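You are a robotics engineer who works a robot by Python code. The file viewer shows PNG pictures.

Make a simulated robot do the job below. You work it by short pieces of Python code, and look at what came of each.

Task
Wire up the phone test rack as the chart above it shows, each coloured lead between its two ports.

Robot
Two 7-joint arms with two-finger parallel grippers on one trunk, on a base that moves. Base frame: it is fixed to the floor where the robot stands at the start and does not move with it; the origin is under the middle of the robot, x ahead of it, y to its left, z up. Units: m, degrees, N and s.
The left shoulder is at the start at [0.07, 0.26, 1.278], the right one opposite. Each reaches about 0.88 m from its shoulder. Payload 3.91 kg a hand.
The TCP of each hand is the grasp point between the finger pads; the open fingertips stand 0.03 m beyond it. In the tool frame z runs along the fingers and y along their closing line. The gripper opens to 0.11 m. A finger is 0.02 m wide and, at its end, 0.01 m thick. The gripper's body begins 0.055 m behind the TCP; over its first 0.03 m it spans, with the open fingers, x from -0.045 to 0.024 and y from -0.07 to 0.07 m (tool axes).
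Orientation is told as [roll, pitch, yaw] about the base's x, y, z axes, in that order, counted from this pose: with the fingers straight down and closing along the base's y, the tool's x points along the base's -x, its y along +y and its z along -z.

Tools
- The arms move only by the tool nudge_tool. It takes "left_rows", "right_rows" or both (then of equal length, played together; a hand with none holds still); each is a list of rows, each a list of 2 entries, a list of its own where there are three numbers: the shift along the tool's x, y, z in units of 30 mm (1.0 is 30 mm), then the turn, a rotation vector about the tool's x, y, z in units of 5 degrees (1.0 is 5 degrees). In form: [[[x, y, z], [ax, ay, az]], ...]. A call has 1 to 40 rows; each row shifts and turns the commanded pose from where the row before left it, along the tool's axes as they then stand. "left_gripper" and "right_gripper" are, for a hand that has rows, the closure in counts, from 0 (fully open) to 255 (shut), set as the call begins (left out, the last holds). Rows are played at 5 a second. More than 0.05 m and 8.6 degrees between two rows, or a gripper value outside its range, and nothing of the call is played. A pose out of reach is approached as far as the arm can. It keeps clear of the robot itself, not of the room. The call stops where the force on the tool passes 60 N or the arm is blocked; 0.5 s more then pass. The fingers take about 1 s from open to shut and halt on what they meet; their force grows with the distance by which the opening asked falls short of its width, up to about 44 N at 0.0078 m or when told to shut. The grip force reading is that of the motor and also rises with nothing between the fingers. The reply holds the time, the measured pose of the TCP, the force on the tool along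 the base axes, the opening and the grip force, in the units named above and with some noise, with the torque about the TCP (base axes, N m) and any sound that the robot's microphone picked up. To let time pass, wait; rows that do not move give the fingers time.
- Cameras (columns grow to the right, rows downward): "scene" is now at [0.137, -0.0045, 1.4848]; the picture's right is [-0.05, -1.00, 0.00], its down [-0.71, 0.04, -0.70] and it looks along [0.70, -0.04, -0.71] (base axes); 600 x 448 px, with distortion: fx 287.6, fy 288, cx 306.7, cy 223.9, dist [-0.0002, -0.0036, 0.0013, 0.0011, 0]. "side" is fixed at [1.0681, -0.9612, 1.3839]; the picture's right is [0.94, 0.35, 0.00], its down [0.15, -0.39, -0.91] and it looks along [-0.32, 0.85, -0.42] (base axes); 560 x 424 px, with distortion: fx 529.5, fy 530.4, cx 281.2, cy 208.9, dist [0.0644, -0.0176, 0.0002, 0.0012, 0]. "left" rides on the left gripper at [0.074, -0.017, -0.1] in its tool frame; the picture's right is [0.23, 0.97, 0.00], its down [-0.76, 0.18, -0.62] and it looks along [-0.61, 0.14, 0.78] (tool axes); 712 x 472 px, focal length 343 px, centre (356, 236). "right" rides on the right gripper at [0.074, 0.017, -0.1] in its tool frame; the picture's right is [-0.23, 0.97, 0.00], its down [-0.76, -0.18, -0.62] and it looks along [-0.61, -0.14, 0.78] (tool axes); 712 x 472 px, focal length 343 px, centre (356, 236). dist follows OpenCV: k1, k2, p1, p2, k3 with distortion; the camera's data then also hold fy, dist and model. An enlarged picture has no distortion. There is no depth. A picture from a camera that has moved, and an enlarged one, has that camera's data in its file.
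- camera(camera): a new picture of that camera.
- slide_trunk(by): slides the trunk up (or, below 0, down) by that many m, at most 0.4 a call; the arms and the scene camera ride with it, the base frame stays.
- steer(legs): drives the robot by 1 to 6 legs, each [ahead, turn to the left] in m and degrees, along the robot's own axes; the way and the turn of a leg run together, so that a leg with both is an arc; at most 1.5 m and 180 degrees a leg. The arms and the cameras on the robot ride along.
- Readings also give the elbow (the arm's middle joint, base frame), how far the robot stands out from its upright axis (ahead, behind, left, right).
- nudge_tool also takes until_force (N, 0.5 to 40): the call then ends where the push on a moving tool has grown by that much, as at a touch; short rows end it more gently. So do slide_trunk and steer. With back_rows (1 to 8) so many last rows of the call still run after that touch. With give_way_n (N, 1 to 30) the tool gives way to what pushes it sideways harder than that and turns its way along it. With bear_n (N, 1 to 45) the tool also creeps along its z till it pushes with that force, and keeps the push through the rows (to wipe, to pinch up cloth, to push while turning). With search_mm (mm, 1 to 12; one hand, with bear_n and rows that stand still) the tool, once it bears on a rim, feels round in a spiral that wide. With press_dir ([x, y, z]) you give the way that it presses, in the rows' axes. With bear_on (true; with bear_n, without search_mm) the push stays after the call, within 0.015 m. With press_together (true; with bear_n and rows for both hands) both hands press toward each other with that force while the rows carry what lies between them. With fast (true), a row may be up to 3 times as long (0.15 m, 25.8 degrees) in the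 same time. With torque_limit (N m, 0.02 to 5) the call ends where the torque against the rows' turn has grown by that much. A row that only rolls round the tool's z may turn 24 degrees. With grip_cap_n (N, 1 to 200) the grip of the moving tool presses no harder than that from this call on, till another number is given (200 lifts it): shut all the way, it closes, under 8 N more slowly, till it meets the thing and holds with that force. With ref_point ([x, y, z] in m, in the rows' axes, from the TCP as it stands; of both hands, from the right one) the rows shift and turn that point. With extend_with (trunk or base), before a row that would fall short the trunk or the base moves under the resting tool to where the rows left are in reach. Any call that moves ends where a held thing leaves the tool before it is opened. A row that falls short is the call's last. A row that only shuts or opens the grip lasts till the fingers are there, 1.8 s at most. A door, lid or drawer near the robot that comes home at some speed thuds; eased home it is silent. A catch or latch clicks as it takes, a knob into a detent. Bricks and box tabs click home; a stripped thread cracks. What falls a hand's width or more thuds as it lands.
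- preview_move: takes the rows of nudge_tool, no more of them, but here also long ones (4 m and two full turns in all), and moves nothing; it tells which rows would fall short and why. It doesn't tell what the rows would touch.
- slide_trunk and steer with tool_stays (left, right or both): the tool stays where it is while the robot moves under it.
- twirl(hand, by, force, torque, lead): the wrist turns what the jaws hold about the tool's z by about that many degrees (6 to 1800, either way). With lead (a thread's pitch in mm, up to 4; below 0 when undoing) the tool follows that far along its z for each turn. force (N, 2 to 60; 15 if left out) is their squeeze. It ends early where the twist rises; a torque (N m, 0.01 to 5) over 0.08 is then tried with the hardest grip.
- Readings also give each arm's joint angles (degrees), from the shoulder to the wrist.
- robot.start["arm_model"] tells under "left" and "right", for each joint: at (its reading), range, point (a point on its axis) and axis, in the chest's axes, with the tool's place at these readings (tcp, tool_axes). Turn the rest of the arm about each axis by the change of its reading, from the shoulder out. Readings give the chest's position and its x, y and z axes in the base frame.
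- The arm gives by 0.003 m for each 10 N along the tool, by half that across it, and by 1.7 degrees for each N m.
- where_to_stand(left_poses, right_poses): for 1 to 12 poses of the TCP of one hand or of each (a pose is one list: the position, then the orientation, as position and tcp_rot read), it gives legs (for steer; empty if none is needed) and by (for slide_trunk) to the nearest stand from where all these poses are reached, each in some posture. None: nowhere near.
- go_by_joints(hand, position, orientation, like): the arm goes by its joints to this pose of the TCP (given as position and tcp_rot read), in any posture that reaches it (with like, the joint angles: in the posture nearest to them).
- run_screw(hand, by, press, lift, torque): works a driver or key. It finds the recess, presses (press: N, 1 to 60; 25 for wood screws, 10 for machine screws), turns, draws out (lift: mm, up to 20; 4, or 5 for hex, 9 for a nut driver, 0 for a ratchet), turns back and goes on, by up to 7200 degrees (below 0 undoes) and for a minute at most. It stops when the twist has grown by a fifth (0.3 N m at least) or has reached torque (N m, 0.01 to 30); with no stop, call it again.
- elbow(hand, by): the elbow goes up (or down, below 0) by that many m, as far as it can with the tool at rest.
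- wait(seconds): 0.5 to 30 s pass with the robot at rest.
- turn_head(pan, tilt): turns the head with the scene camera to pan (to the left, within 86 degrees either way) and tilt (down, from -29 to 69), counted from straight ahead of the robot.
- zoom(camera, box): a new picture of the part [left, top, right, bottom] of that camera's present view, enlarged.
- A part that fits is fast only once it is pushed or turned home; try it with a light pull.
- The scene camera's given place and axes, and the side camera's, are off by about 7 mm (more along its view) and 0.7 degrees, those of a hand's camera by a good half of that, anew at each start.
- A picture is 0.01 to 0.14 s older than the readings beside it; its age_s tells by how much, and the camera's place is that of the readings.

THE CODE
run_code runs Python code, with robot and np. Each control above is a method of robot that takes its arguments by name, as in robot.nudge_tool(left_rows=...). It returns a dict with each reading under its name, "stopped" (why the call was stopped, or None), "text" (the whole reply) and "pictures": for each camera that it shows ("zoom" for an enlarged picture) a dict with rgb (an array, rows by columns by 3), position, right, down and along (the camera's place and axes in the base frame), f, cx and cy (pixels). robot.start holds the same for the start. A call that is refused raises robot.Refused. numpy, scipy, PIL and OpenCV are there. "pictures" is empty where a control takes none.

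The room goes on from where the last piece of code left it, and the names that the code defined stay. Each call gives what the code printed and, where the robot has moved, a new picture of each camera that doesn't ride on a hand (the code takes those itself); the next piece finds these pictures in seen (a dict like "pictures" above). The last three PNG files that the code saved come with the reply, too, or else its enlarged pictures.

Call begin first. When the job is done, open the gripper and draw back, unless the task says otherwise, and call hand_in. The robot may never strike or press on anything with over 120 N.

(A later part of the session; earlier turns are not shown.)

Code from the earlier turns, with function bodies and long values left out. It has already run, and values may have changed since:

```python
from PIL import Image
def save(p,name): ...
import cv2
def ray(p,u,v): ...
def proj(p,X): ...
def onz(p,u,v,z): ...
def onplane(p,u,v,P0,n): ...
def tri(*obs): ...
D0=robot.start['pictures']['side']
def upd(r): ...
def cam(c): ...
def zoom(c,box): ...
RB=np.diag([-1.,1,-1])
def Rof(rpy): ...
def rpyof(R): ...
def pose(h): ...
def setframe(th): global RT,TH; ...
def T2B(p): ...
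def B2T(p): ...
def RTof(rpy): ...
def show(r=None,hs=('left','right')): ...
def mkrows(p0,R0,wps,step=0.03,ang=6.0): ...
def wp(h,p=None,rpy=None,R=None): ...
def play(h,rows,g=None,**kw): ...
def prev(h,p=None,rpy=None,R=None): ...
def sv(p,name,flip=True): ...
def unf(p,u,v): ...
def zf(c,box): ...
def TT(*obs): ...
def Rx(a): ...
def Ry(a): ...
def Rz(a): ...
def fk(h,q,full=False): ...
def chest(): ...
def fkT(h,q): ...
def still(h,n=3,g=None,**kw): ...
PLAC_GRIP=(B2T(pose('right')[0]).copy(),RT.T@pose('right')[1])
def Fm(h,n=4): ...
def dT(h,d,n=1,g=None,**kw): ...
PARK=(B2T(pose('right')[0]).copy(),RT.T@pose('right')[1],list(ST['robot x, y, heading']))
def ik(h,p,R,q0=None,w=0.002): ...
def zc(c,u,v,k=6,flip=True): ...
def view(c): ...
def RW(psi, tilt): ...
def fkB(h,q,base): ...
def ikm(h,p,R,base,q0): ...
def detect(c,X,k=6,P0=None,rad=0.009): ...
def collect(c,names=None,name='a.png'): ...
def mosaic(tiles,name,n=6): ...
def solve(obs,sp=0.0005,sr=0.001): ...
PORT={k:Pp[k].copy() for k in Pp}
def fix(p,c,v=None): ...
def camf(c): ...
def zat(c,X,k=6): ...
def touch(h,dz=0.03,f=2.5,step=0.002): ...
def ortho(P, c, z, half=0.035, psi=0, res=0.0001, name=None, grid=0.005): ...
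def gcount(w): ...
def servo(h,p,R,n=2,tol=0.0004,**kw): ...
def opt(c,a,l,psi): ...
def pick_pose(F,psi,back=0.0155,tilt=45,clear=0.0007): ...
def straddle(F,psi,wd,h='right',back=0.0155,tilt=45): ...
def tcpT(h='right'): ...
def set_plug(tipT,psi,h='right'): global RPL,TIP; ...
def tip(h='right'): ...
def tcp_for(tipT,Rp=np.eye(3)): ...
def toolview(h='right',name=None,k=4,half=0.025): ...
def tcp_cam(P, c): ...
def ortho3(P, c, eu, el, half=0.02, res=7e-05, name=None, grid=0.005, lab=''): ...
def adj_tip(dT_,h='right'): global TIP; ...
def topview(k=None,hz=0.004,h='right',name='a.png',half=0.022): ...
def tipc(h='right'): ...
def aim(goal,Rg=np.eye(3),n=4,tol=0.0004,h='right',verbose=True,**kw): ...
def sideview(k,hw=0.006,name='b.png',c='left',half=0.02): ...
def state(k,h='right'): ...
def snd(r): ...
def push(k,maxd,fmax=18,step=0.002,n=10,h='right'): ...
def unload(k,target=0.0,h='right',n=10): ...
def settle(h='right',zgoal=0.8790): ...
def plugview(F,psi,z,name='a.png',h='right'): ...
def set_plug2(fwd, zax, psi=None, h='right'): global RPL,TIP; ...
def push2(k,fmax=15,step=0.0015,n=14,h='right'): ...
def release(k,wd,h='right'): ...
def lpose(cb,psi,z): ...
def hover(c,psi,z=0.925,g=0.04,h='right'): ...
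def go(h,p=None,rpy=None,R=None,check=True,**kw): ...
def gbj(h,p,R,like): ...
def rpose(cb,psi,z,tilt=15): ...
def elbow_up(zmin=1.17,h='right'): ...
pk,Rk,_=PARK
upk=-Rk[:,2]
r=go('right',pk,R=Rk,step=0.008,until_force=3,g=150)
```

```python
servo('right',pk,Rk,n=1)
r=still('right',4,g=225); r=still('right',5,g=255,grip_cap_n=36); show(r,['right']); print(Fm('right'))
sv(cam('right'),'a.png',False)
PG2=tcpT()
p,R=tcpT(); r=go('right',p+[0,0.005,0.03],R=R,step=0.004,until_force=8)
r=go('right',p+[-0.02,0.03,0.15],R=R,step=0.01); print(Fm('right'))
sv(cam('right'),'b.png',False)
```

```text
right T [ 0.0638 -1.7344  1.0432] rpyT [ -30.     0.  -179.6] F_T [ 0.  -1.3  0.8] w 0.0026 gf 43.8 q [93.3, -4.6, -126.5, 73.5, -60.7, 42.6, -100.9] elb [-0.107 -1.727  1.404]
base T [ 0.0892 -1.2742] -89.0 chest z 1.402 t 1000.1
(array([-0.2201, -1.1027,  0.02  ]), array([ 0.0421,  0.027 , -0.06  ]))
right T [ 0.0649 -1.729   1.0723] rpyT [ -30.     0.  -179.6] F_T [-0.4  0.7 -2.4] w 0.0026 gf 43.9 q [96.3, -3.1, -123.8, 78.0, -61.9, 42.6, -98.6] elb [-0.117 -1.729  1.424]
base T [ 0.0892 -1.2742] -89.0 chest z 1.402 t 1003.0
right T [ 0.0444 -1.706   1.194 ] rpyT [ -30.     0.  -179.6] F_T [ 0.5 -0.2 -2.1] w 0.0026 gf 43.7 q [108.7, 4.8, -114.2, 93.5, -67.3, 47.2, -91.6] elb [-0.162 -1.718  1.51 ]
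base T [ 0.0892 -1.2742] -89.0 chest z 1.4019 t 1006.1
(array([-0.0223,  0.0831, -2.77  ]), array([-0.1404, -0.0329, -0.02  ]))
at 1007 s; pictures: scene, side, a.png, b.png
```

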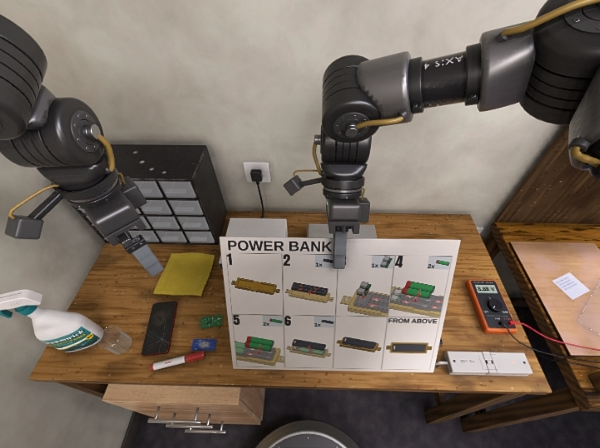

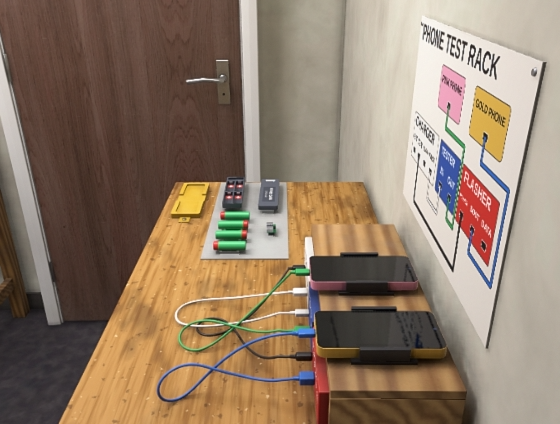

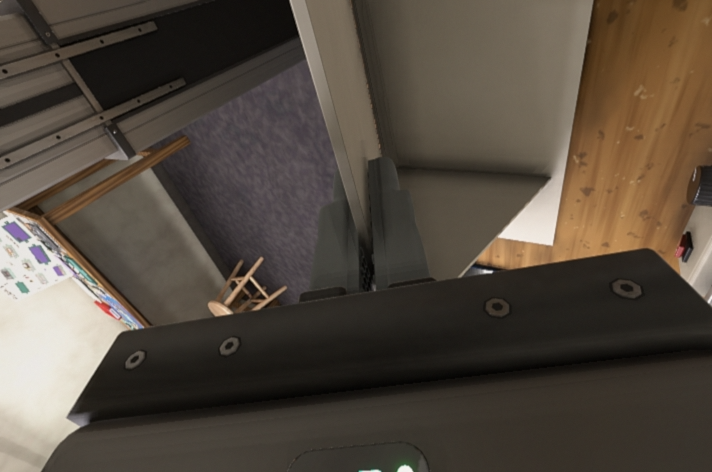

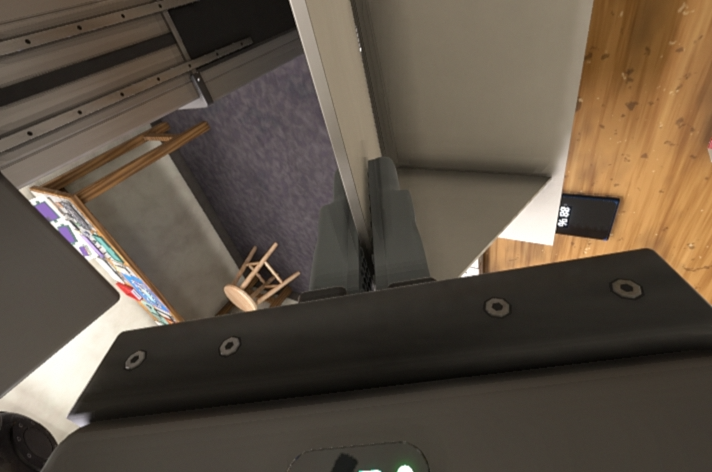

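```python
r=go('right',[-0.09,-1.69,1.24],R=PG2[1],step=0.012)
r=upd(robot.steer(legs=[[-0.3,0]])); save(cam('scene'),'a.png')
r=upd(robot.steer(legs=[[0,4.5],[-0.62,0],[0,84.5]])); show(r)
```

```text
right T [-0.0912 -1.6864  1.2411] rpyT [ -30.     0.  -179.6] F_T [-0.7  0.2 -3. ] w 0.0026 gf 44.3 q [117.0, 23.9, -116.6, 109.4, -72.4, 48.0, -98.7] elb [-0.289 -1.678  1.553]
base T [ 0.0892 -1.2742] -89.0 chest z 1.402 t 1010.0
left T [ 0.4303 -0.0764  1.2492] rpyT [  0.    0.1 -43.7] F_T [ 0.4  0.1 -0.9] w 0.1096 gf 0.0 q [127.6, 42.7, -117.3, 132.1, -71.6, 19.6, 130.8] elb [0.329 0.138 1.572]
right T [ 0.4393 -0.5481  1.2404] rpyT [-29.9   0.  -89.2] F_T [-0.2 -1.3 -2.3] w 0.0026 gf 43.7 q [116.9, 23.9, -116.6, 109.2, -72.5, 48.0, -98.8] elb [ 0.433 -0.746  1.552]
base T [ 0.0287 -0.3681] 1.1 chest z 1.4016 t 1020.2
at 1020 s; pictures: scene, side, a.png
```

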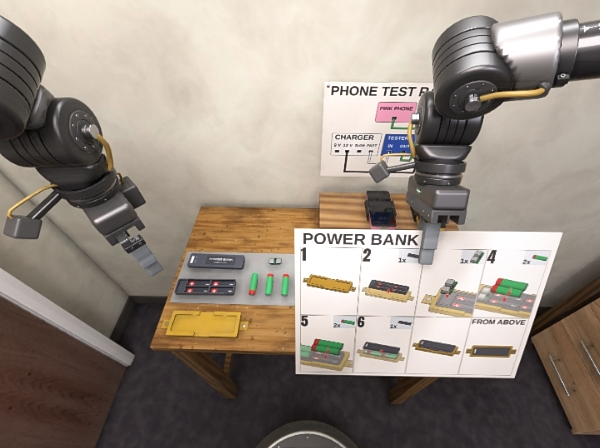

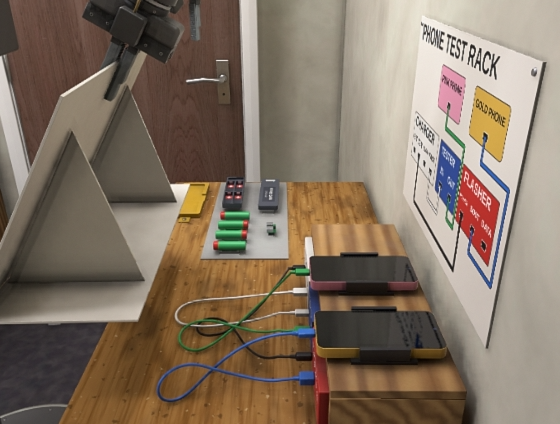

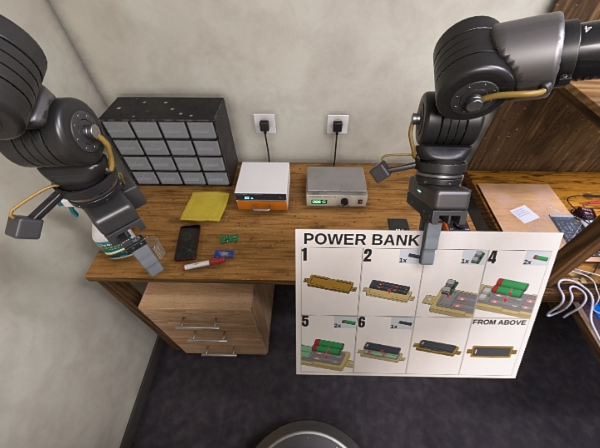

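```python
D=seen['side']
print('loop tips',B2T(onz(D,158,388,0.856)),B2T(onz(D,175,314,0.853)),B2T(onz(D,178,340,0.856)))
r=upd(robot.steer(legs=[[0.035,-1]])); show(r)
P0g,R0g=PLAC_GRIP
r=go('right',[0.375,-0.592,1.16],R=R0g,step=0.012)
r=go('right',[0.372,-0.592,1.106],R=R0g,step=0.006,until_force=3)
r=go('left',[0.56,-0.20,1.08],[0,-20,-85])
r=go('left',[0.58,-0.25,1.00],[0,-32,-90]); still('left',2)
sv(cam('left'),'a.png'); save(zoom('side',[0,210,280,424]),'b.png')
p0,R0=pose('right'); print(robot.preview_move(right_rows=mkrows(p0,R0,[(T2B([0.372,-0.592,1.094]),R0),(T2B([0.595,-0.592,1.094]),R0)],0.02))['text'])
```

```text
loop tips [ 0.4942 -0.7162  0.856 ] [ 0.4851 -0.5455  0.853 ] [ 0.5031 -0.6158  0.856 ]
left T [ 0.4707 -0.0815  1.2491] rpyT [ -0.1   0.1 -44.7] F_T [0.8 0.1 0.3] w 0.1096 gf 0.1 q [127.6, 42.7, -117.3, 132.1, -71.6, 19.7, 130.8] elb [0.372 0.13  1.572]
right T [ 0.4711 -0.5542  1.2391] rpyT [-30.1   0.  -90.2] F_T [ 0.6 -0.1 -2.5] w 0.0026 gf 44.1 q [116.9, 23.8, -116.6, 109.1, -72.5, 48.0, -98.9] elb [ 0.463 -0.753  1.552]
base T [ 0.0619 -0.3676] 0.6 chest z 1.4024 t 1021.8
right T [ 0.373  -0.5926  1.1584] rpyT [-29.9   0.  -90.3] F_T [ 0.  -0.4 -3. ] w 0.0026 gf 43.6 q [109.1, 33.5, -118.7, 131.6, -63.5, 30.2, -84.4] elb [ 0.453 -0.811  1.496]
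base T [ 0.0615 -0.3676] 0.6 chest z 1.4019 t 1024.5
right T [ 0.3716 -0.5938  1.1078] rpyT [-30.1   0.5 -89.7] F_T [ 0.2 -0.8 -2.9] w 0.0026 gf 43.9 q [101.7, 32.2, -121.0, 128.4, -62.8, 22.9, -87.9] elb [ 0.469 -0.804  1.452]
base T [ 0.0615 -0.3676] 0.6 chest z 1.4019 t 1027.1
left T [ 0.5585 -0.1991  1.081 ] rpyT [ -0.1 -20.1 -85.1] F_T [0.1 0.4 1.1] w 0.1096 gf 0.1 q [97.4, 34.0, -118.1, 108.5, -45.8, 3.1, 77.3] elb [0.456 0.085 1.427]
base T [ 0.0615 -0.3676] 0.6 chest z 1.402 t 1029.4
left T [ 0.5792 -0.2505  0.9989] rpyT [  0.1 -31.7 -89.9] F_T [ 0.   0.3 -0.1] w 0.1096 gf 0.2 q [82.5, 29.5, -117.0, 93.3, -31.6, 6.8, 62.3] elb [0.464 0.057 1.347]
base T [ 0.0615 -0.3676] 0.6 chest z 1.4064 t 1030.7
every row is in reach
at 1031 s; pictures: scene, side, a.png, b.png
```

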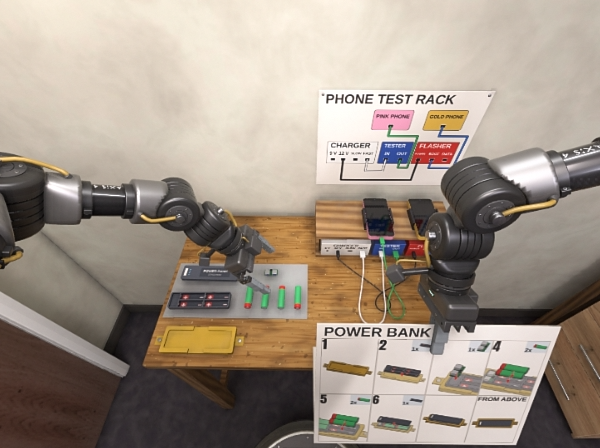

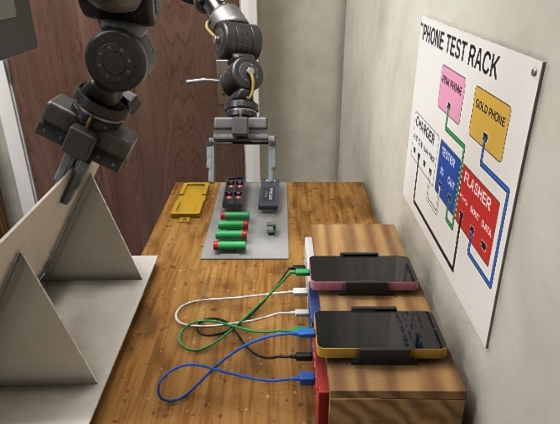

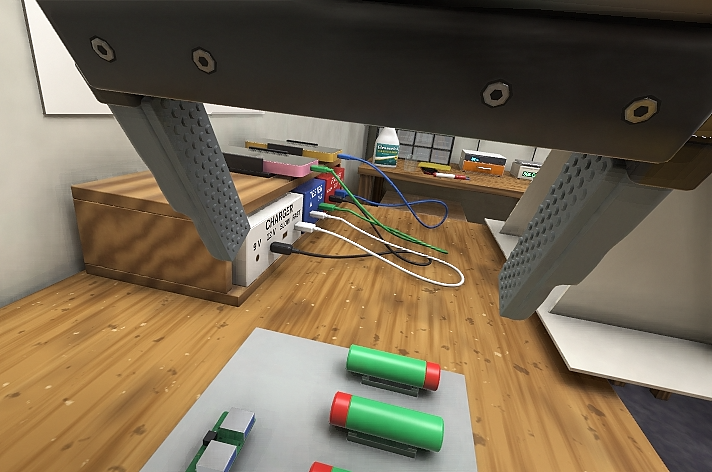

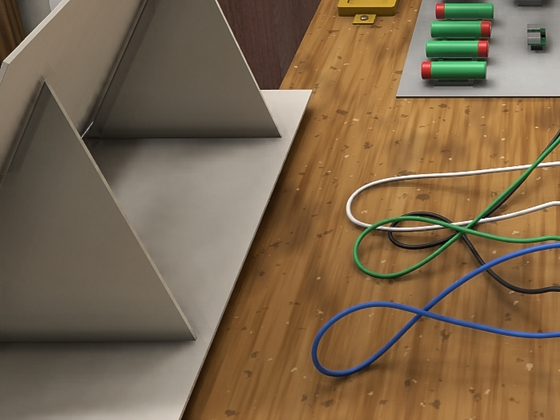

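```python
r=go('right',[0.405,-0.592,1.102],R=R0g,step=0.006)
F0,M0=Fm('right',5); print('free',F0,M0)
for i in range(14):
    dT('right',[0,0,-0.001]); Fo,M=Fm('right',4); print(B2T(pose('right')[0]),Fo.round(2),M.round(2))
    if Fo[2]>-1.3: break
def slide(d,n=None):
    n=n or int(np.ceil(d/0.002))
    r=dT('right',[d,0,0],n,until_force=5); snd(r); Fo,M=Fm('right',4); print(r['stopped'],B2T(pose('right')[0]),Fo.round(2),M.round(2)); return r,Fo
slide(0.05)
sv(zat('left',[0.55,-0.60,0.87],2.5),'a.png'); save(zoom('side',[60,230,314,424]),'b.png')
```

```text
right T [ 0.404  -0.5926  1.1015] rpyT [-29.8   0.  -89.6] F_T [ 0.6 -0.2 -1.9] w 0.0026 gf 44.0 q [100.7, 30.5, -122.0, 120.8, -64.3, 24.7, -93.8] elb [ 0.472 -0.793  1.454]
base T [ 0.0615 -0.3676] 0.6 chest z 1.4064 t 1032.9
free [-0.0351 -0.0082 -2.74  ] [-0.0011 -0.117   0.    ]
[ 0.404  -0.5922  1.101 ] [-0.22 -0.08 -2.79] [-0.01 -0.15  0.  ]
[ 0.4037 -0.593   1.099 ] [-0.04 -0.25 -2.47] [-0.03 -0.14  0.  ]
[ 0.4035 -0.5931  1.0998] [ 0.05 -0.35 -3.07] [-0.01 -0.11  0.02]
[ 0.4042 -0.5913  1.0978] [ 0.12 -0.26 -2.32] [-0.02 -0.12  0.01]
[ 0.4047 -0.5926  1.0968] [ 0.19  0.13 -2.79] [ 0.02 -0.09  0.03]
[ 0.404  -0.5925  1.0955] [-0.07 -0.05 -2.78] [-0.01 -0.1   0.  ]
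[ 0.4045 -0.5923  1.0948] [-0.11  0.18 -2.4 ] [-0.03 -0.15 -0.01]
[ 0.404  -0.5922  1.0938] [-0.36  0.09 -2.66] [ 0.01 -0.14  0.01]
[ 0.4034 -0.5929  1.0933] [-0.08  0.42 -1.77] [-0.04 -0.13  0.05]
[ 0.4038 -0.593   1.0933] [ 0.37 -0.05  0.32] [-0.01 -0.07 -0.02]
>> stopped in row 24 (right hand): the force on the tool changed by as much as was asked; the commanded pose now lies on the row's line, as far along as the tool got
stopped in row 24 (right hand): the force on the tool changed by as much as was asked; the commanded pose now lies on the row's line, as far along as the tool got [ 0.4476 -0.5934  1.0935] [-0.18 -0.25 -2.75] [-0.01 -0.11 -0.01]
at 1054 s; pictures: scene, side, a.png, b.png
```

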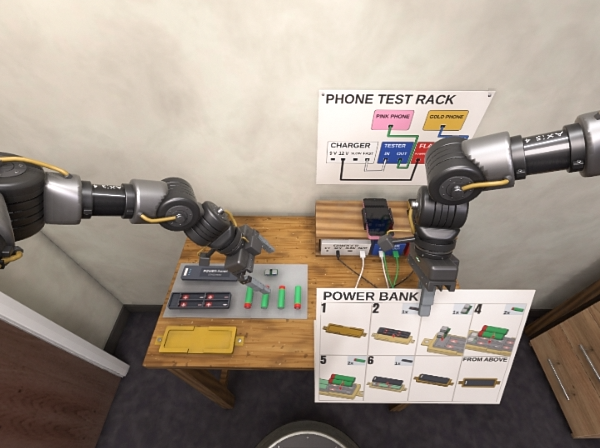

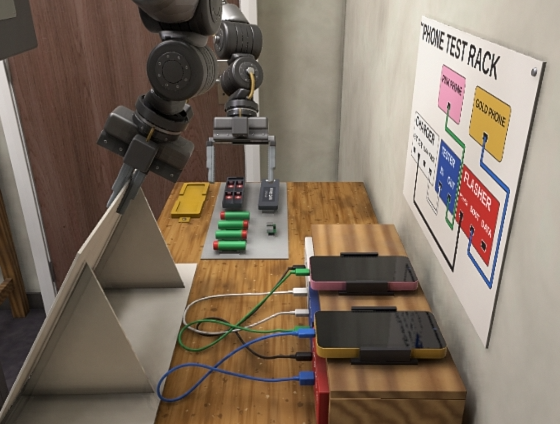

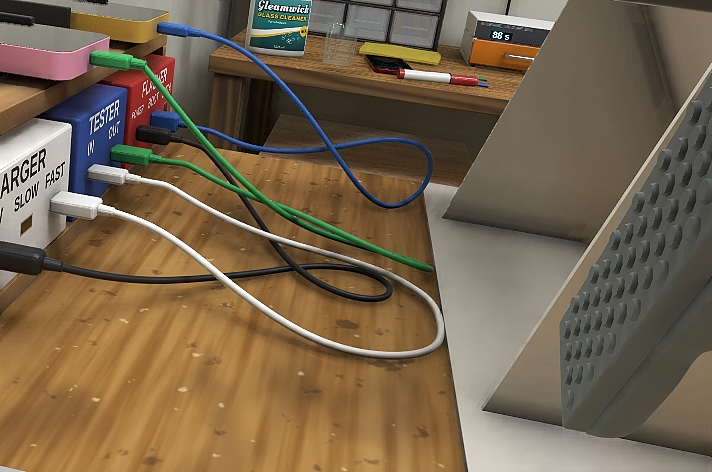

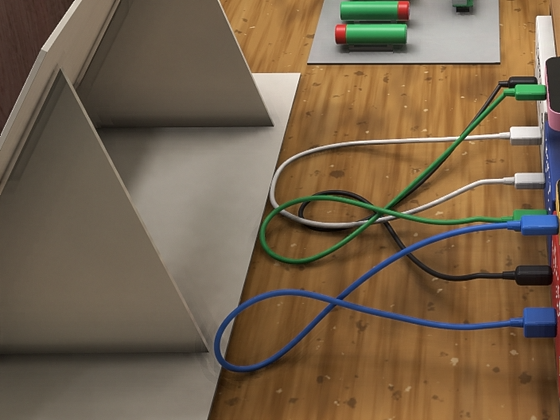

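```python
def slide(d,dz=0):
    n=int(np.ceil(d/0.003))
    r=dT('right',[d,0,dz],n,until_force=8); snd(r); Fo,M=Fm('right',4); print(B2T(pose('right')[0]),Fo.round(2),M.round(2)); return r,Fo
slide(0.04)
sv(zat('left',[0.58,-0.60,0.88],2.5),'a.png'); save(zoom('side',[100,230,354,424]),'b.png')
```

```text
[ 0.4877 -0.5927  1.093 ] [-0.57  0.03 -2.65] [-0.02 -0.07  0.  ]
at 1058 s; pictures: scene, side, a.png, b.png
```

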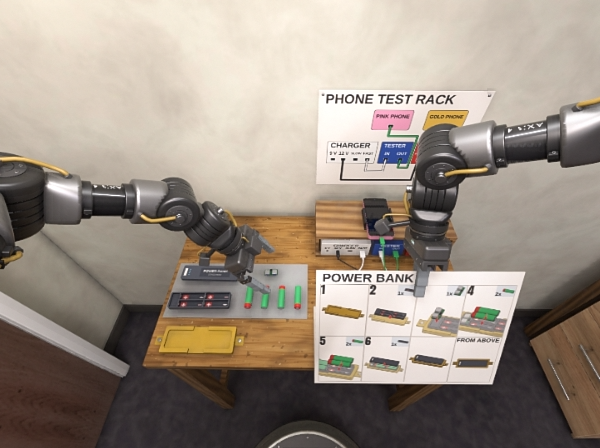

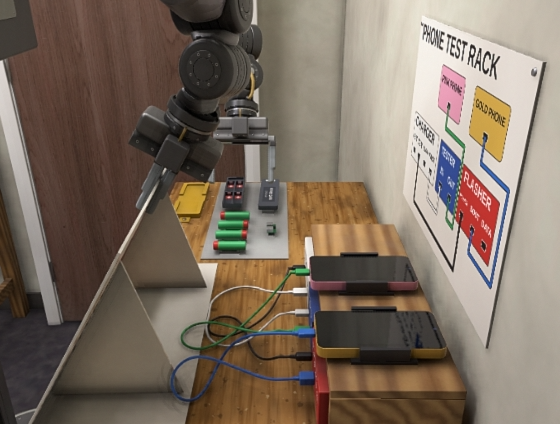

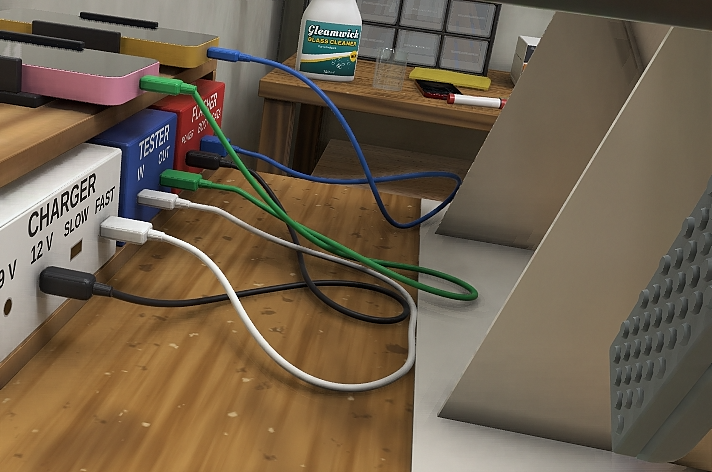

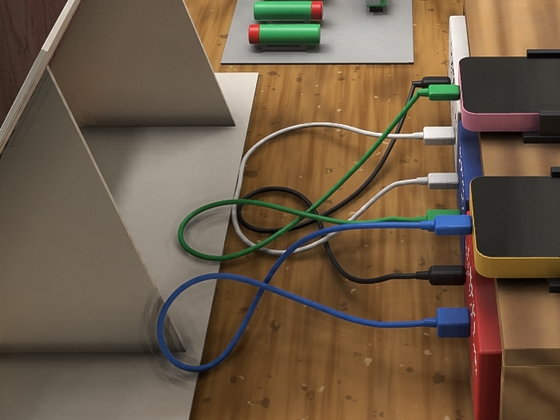

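```python
slide(0.04)
sv(zat('left',[0.60,-0.60,0.89],2.5),'a.png'); save(zoom('side',[100,230,354,424]),'b.png')
```

```text
[ 0.5263 -0.5931  1.0942] [-1.86  0.07  0.68] [ 0.01  0.1  -0.04]
at 1062 s; pictures: scene, side, a.png, b.png
```

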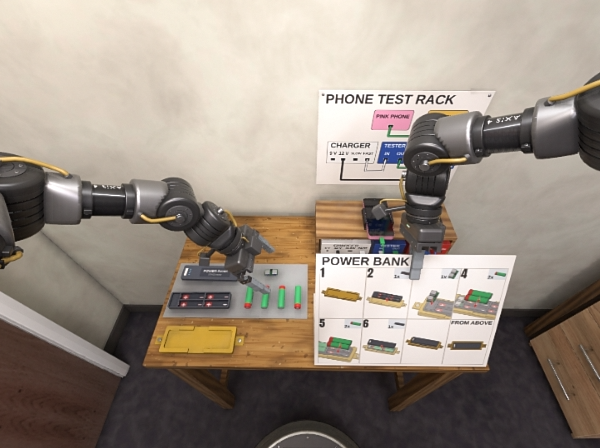

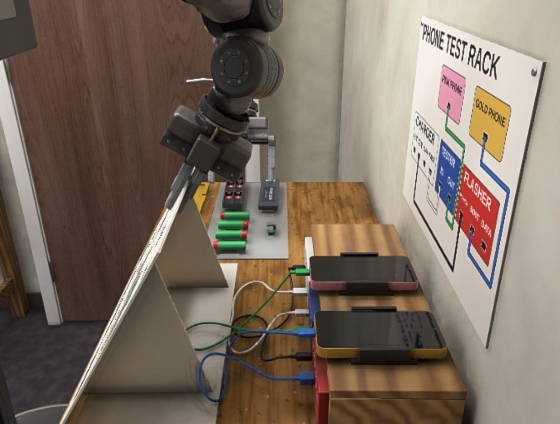

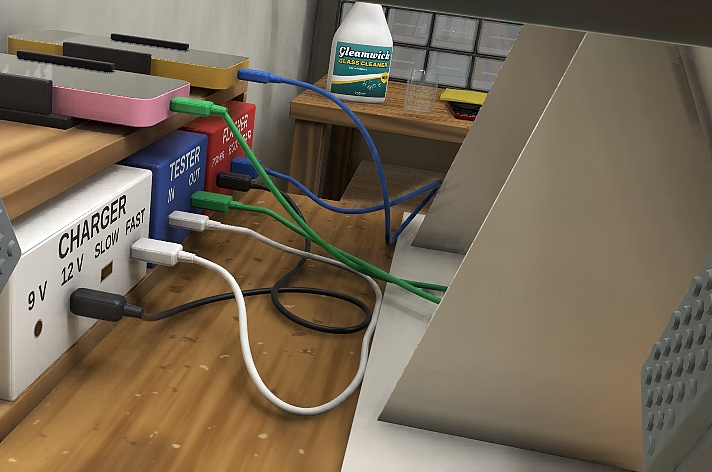

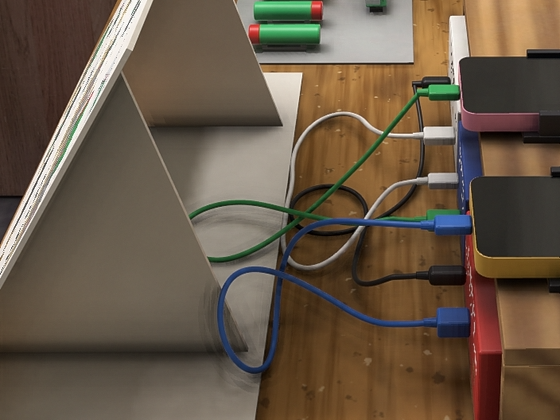

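```python
slide(0.03,0.0003)
sv(zat('left',[0.64,-0.60,0.89],2.5),'a.png'); save(zoom('side',[140,230,394,424]),'b.png'); sv(cam('right'),'c.png')
```

```text
[ 0.5568 -0.5901  1.0923] [-2.56  0.21  2.64] [ 0.01  0.18 -0.02]
at 1065 s; pictures: scene, side, a.png, b.png, c.png
```

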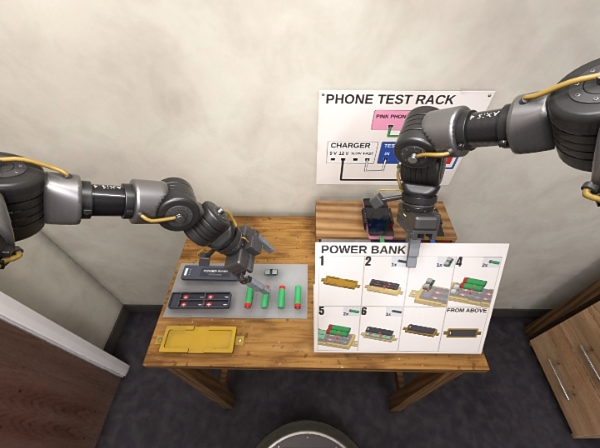

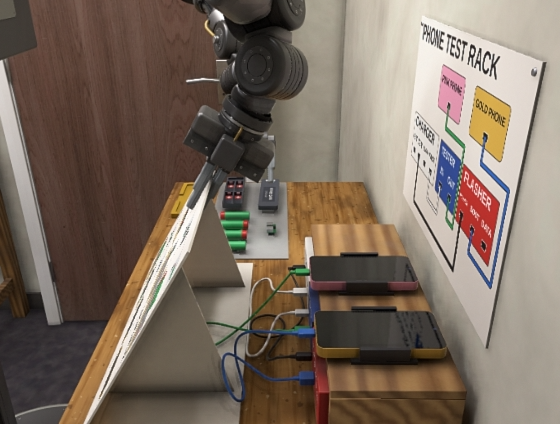

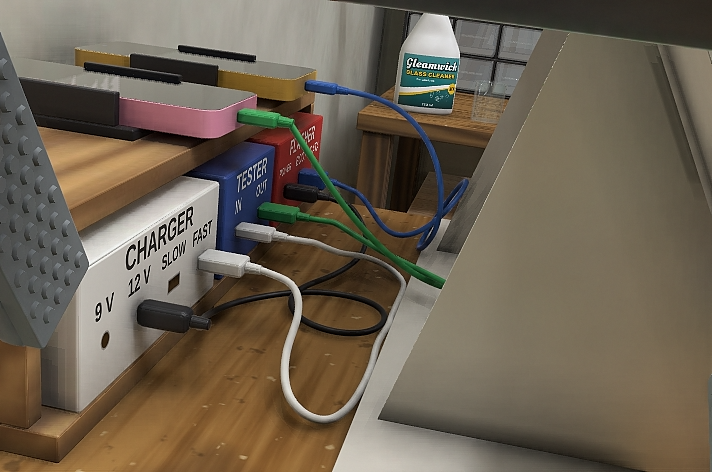

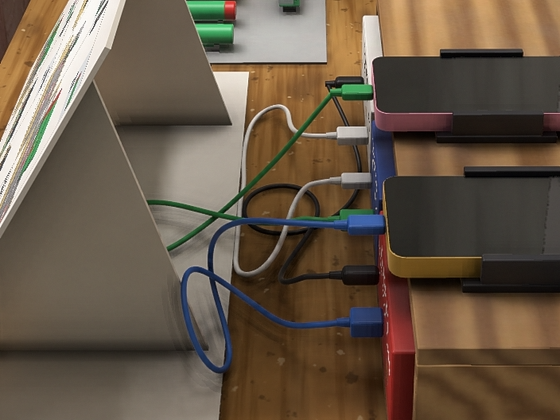

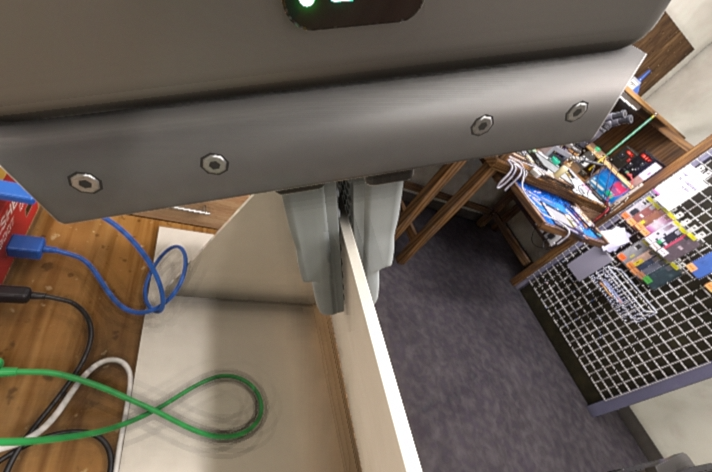

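```python
dT('right',[0,-0.001,0.0008]); print(Fm('right'))
slide(0.017,0.0002)
slide(0.016,0.0002)
sv(zat('left',[0.65,-0.60,0.89],2.5),'a.png'); save(zoom('side',[140,230,394,424]),'b.png'); sv(cam('right'),'c.png')
```

```text
(array([-0.8327,  0.5142, -1.63  ]), array([ 0.0211, -0.0292,  0.02  ]))
[ 0.5744 -0.5932  1.0933] [-0.74 -0.26  0.11] [ 0.14 -0.02 -0.05]
[ 0.59   -0.5932  1.0936] [-0.52 -0.4  -2.82] [ 0.01 -0.01 -0.03]
at 1072 s; pictures: scene, side, a.png, b.png, c.png
```

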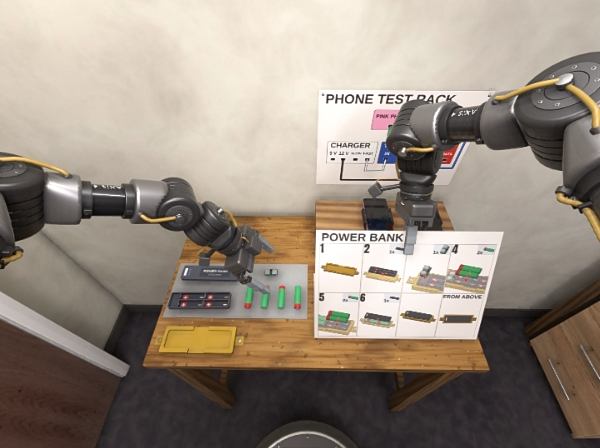

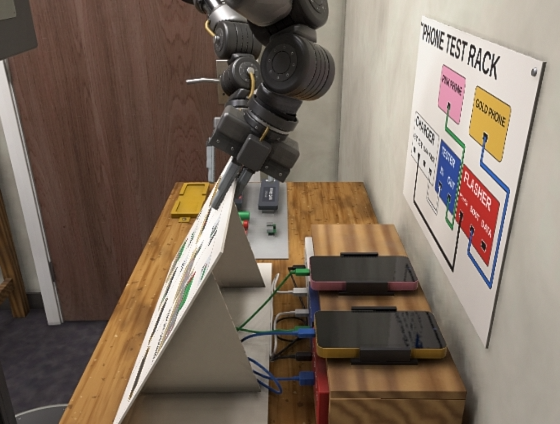

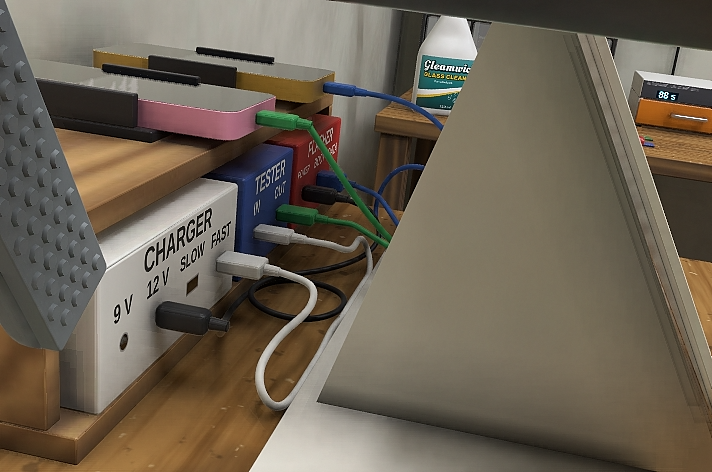

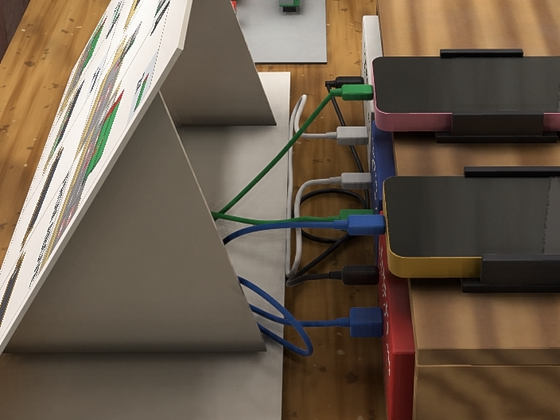

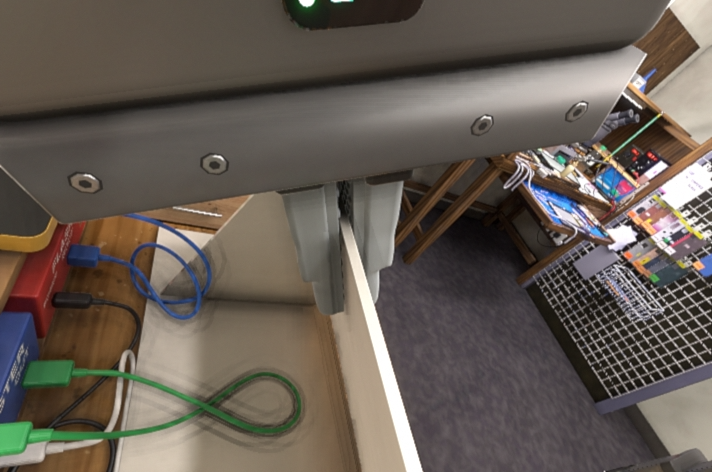

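```python
for i in range(6):
    Fo,M=Fm('right',4); print(B2T(pose('right')[0]),Fo.round(2),M.round(2))
    if Fo[2]>-0.8: break
    dT('right',[0,0,-0.0005])
r=still('right',4,g=215); r=still('right',3,g=170); show(r,['right'])
r=play('right',[[[0,0,-0.4],[0,0,0]]]*3); show(r,['right'])
p,R=tcpT(); r=go('right',p+[0.015,0,0.06],R=R,step=0.01,check=False,until_force=4)
save(zoom('side',[140,230,394,424]),'b.png')
```

```text
[ 0.59   -0.5932  1.0936] [-0.61 -0.15 -2.51] [-0.03 -0.04 -0.01]
[ 0.5902 -0.5932  1.0932] [ 0.19 -0.35 -0.52] [-0.02  0.1  -0.01]
right T [ 0.5917 -0.5924  1.0914] rpyT [-29.8   0.  -89.6] F_T [-0.   0.2 -0.4] w 0.0367 gf 0.1 q [99.4, 10.2, -136.6, 67.4, -71.2, 49.7, -130.6] elb [ 0.51  -0.67   1.445]
base T [ 0.0615 -0.3676] 0.6 chest z 1.4074 t 1076.4
right T [ 0.6081 -0.5912  1.1238] rpyT [-29.8   0.1 -89.6] F_T [ 0.3 -0.1 -0.7] w 0.0367 gf 0.0 q [102.2, 7.1, -140.8, 62.8, -73.0, 56.3, -135.1] elb [ 0.513 -0.651  1.466]
base T [ 0.0615 -0.3676] 0.6 chest z 1.4074 t 1077.4
right T [ 0.6243 -0.591   1.1846] rpyT [-29.8   0.  -89.6] F_T [ 0.4 -0.6 -0.2] w 0.0367 gf 0.0 q [106.6, 2.2, -147.1, 55.7, -81.6, 66.4, -146.9] elb [ 0.507 -0.621  1.489]
base T [ 0.0615 -0.3676] 0.6 chest z 1.4073 t 1080.4
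at 1080 s; pictures: scene, side, b.png
```

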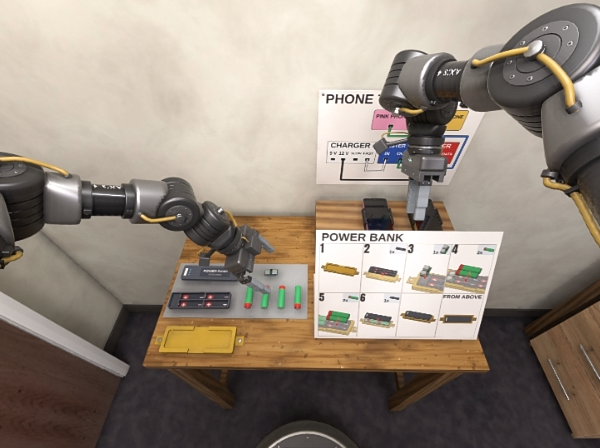

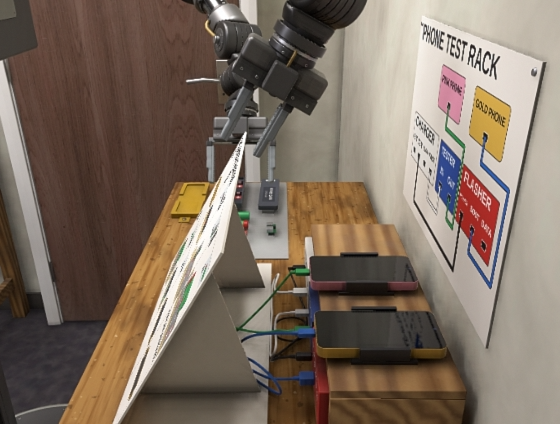

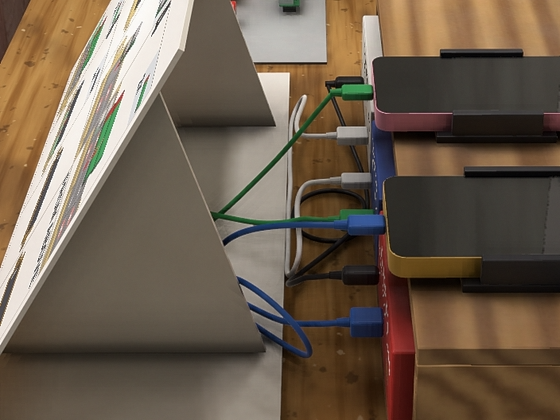

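```python
Za=zoom('side',[200,340,340,424])
r=go('right',[0.58,-0.60,1.23],R=Ry(15)@Rz(-90)@RB,g=0)
r=upd(robot.wait(seconds=20)); snd(r)
Zb=zoom('side',[200,340,340,424])
g=lambda Z:cv2.cvtColor(np.ascontiguousarray(Z['rgb']),cv2.COLOR_RGB2GRAY).astype(np.float32)
H,W=g(Za).shape; print('creep px',cv2.phaseCorrelate(g(Za)[:, :W//2],g(Zb)[:, :W//2]))
D=cam('side')
for nm,a,b in (('right brace',(283,391),(260,392.5)),('left brace',(282,286),(264.5,287.5))):
    print(nm,B2T(onz(D,*b,0.853))-B2T(onz(D0,*a,0.853)))
r=go('left',[0.63,-0.29,0.99],[0,-38,-84]); still('left',2)
T=[]
for k in ('12V','FAST','IN','OUT','POWER','BOOT','PINK','GOLD'):
    Z=zat('left',PORT[k]-[0.008,0,0],6); u,v=proj(Z,T2B(PORT[k]-[0.008,0,0]))
    t=cv2.getRectSubPix(np.ascontiguousarray(Z['rgb']),(380,280),(float(u),float(v)))[::-1,::-1].copy(); cv2.putText(t,k,(4,18),0,0.6,(255,255,0),2); T.append(t)
mosaic(T,'a.png',4)
Image.fromarray(np.hstack([D0['rgb'],D['rgb']])).save('b.png'); sv(cam('left'),'c.png')
```

```text
right T [ 0.5774 -0.6003  1.2301] rpyT [-14.7   0.  -90.2] F_T [-0.3  0.1 -0.3] w 0.1099 gf 0.1 q [118.7, 23.1, -126.0, 94.1, -71.0, 38.0, -114.8] elb [ 0.459 -0.747  1.56 ]
base T [ 0.0615 -0.3676] 0.6 chest z 1.4079 t 1081.4
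creep px ((0.006013995136612493, -0.002491021214467537), 0.9841877217155425)
right brace [-0.0313 -0.0028  0.    ]
left brace [-0.0316 -0.005   0.    ]
left T [ 0.6309 -0.2912  0.989 ] rpyT [ -0.2 -38.1 -83.8] F_T [0.2 0.7 0.1] w 0.1096 gf 0.1 q [77.5, 24.3, -112.3, 80.6, -27.3, 11.1, 63.6] elb [0.476 0.027 1.318]
base T [ 0.0615 -0.3676] 0.6 chest z 1.4071 t 1102.5
at 1103 s; pictures: scene, side, a.png, b.png, c.png
```

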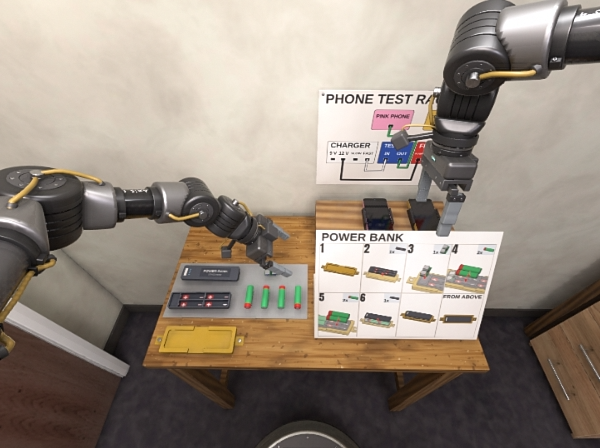

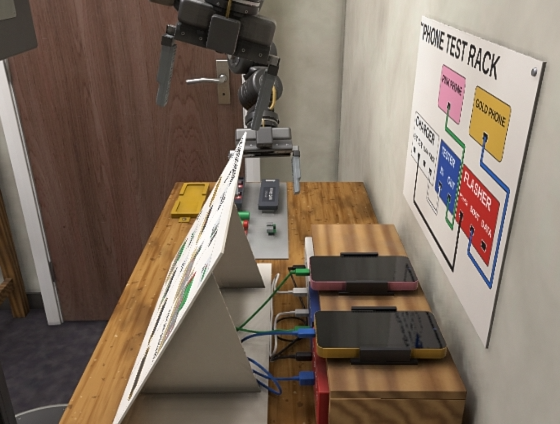

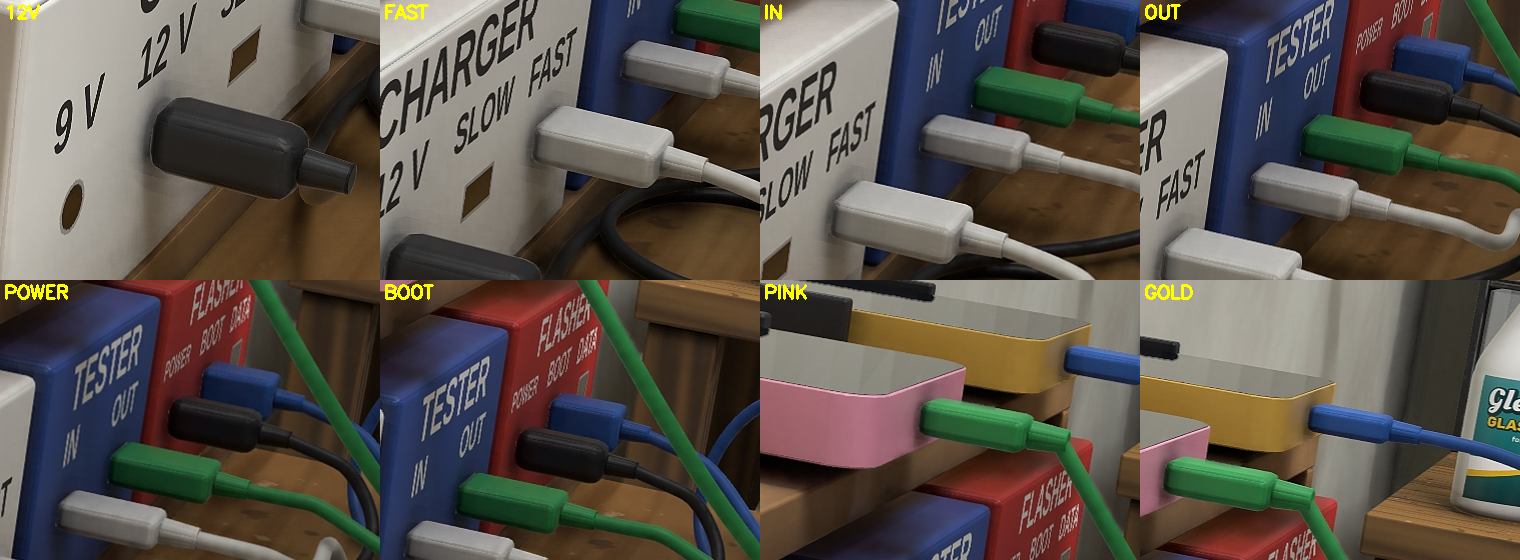

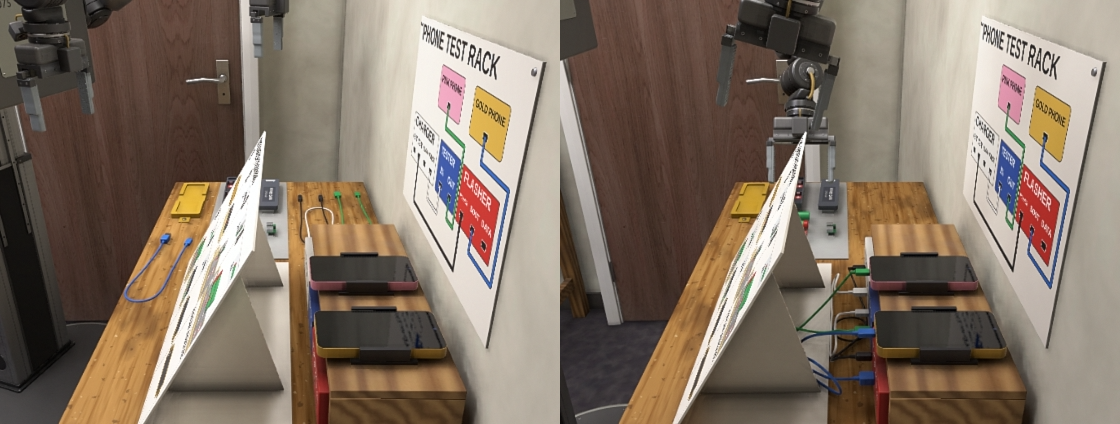

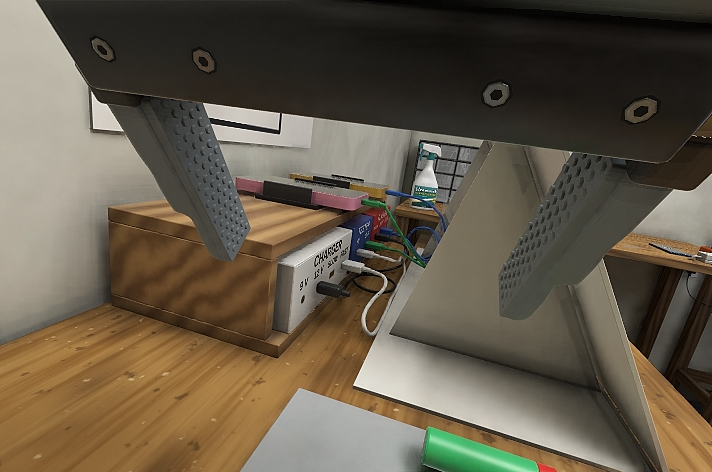

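```python
r=go('left',[0.58,-0.20,1.08],[0,-25,-85])
r=go('left',[0.50,-0.08,1.24],[0,0,-60])
r=go('right',[0.47,-0.68,1.27],[0,0,-80])
r=upd(robot.steer(legs=[[-0.2,0]])); show(r)
r=upd(robot.turn_head(pan=0,tilt=40)); r=upd(robot.wait(seconds=3)); snd(r)
save(zat('scene',[0.87,-0.60,1.14],3.5),'a.png'); save(zoom('side',[200,240,440,422]),'b.png'); save(zat('scene',[0.6,-0.2,0.86],3),'c.png')
```

```text
left T [ 0.577  -0.2006  1.0821] rpyT [  0.2 -24.8 -85.2] F_T [-0.7 -0.4  0.6] w 0.1096 gf 0.1 q [93.5, 36.0, -114.7, 104.2, -43.7, 5.2, 71.9] elb [0.453 0.093 1.418]
base T [ 0.0615 -0.3676] 0.6 chest z 1.4089 t 1104.6
left T [ 0.5021 -0.0773  1.2381] rpyT [  0.1   0.1 -60.2] F_T [-0.   1.1  0.2] w 0.1096 gf 0.1 q [123.6, 41.3, -118.4, 124.8, -71.9, 17.3, 109.3] elb [0.385 0.125 1.562]
base T [ 0.0615 -0.3676] 0.6 chest z 1.4084 t 1107.1
right T [ 0.4692 -0.6792  1.2698] rpyT [ -0.    0.1 -80.2] F_T [-0.4  1.  -1. ] w 0.1099 gf 0.0 q [134.3, 46.6, -123.2, 131.8, -71.3, 22.3, -109.3] elb [ 0.346 -0.883  1.589]
base T [ 0.0615 -0.3676] 0.6 chest z 1.4061 t 1108.6
left T [ 0.3032 -0.0795  1.2383] rpyT [ -0.    0.1 -60.2] F_T [ 0.6  0.3 -0.3] w 0.1096 gf 0.0 q [123.8, 41.4, -118.3, 124.8, -71.9, 17.5, 109.3] elb [0.186 0.123 1.56 ]
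right T [ 0.2706 -0.6813  1.2696] rpyT [ -0.1   0.1 -80.2] F_T [-0.3  0.2  0.3] w 0.1099 gf 0.0 q [134.2, 46.5, -123.2, 131.7, -71.3, 22.3, -109.3] elb [ 0.15  -0.882  1.586]
base T [-0.1381 -0.3691] 0.6 chest z 1.4055 t 1111.0
at 1115 s; pictures: scene, side, a.png, b.png, c.png
```

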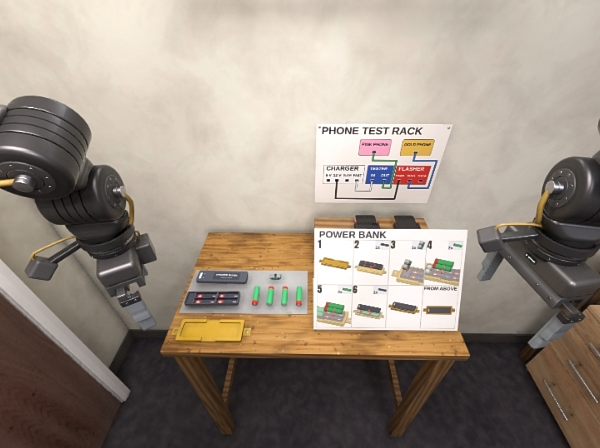

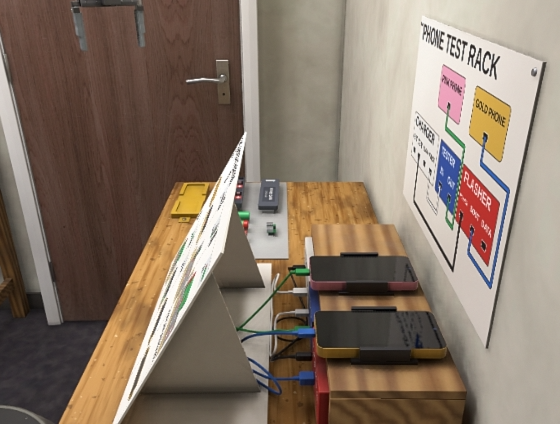

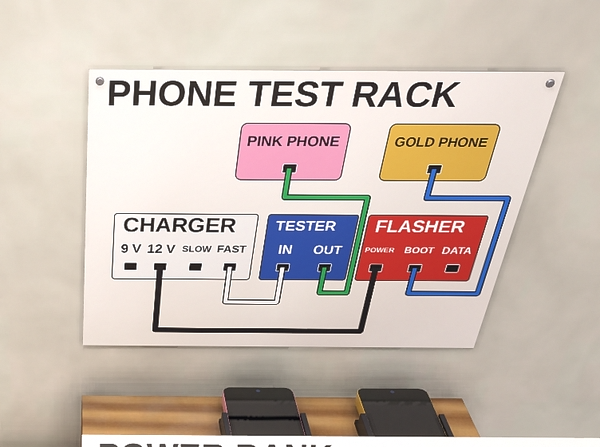

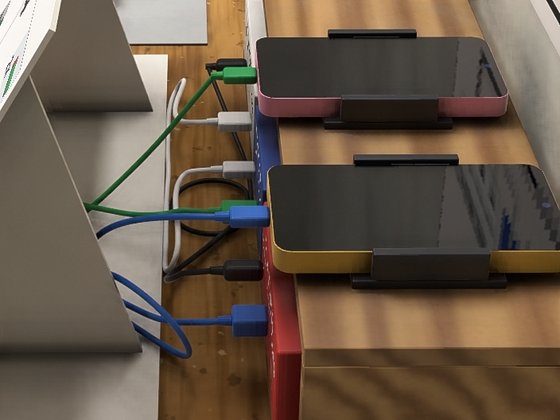

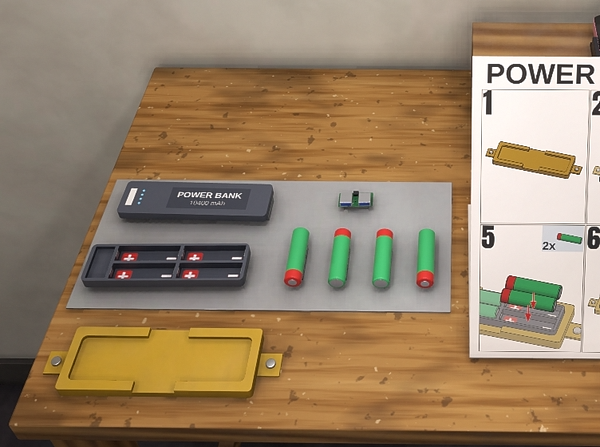

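Request:
hand_in()

```text
Handed in.
```

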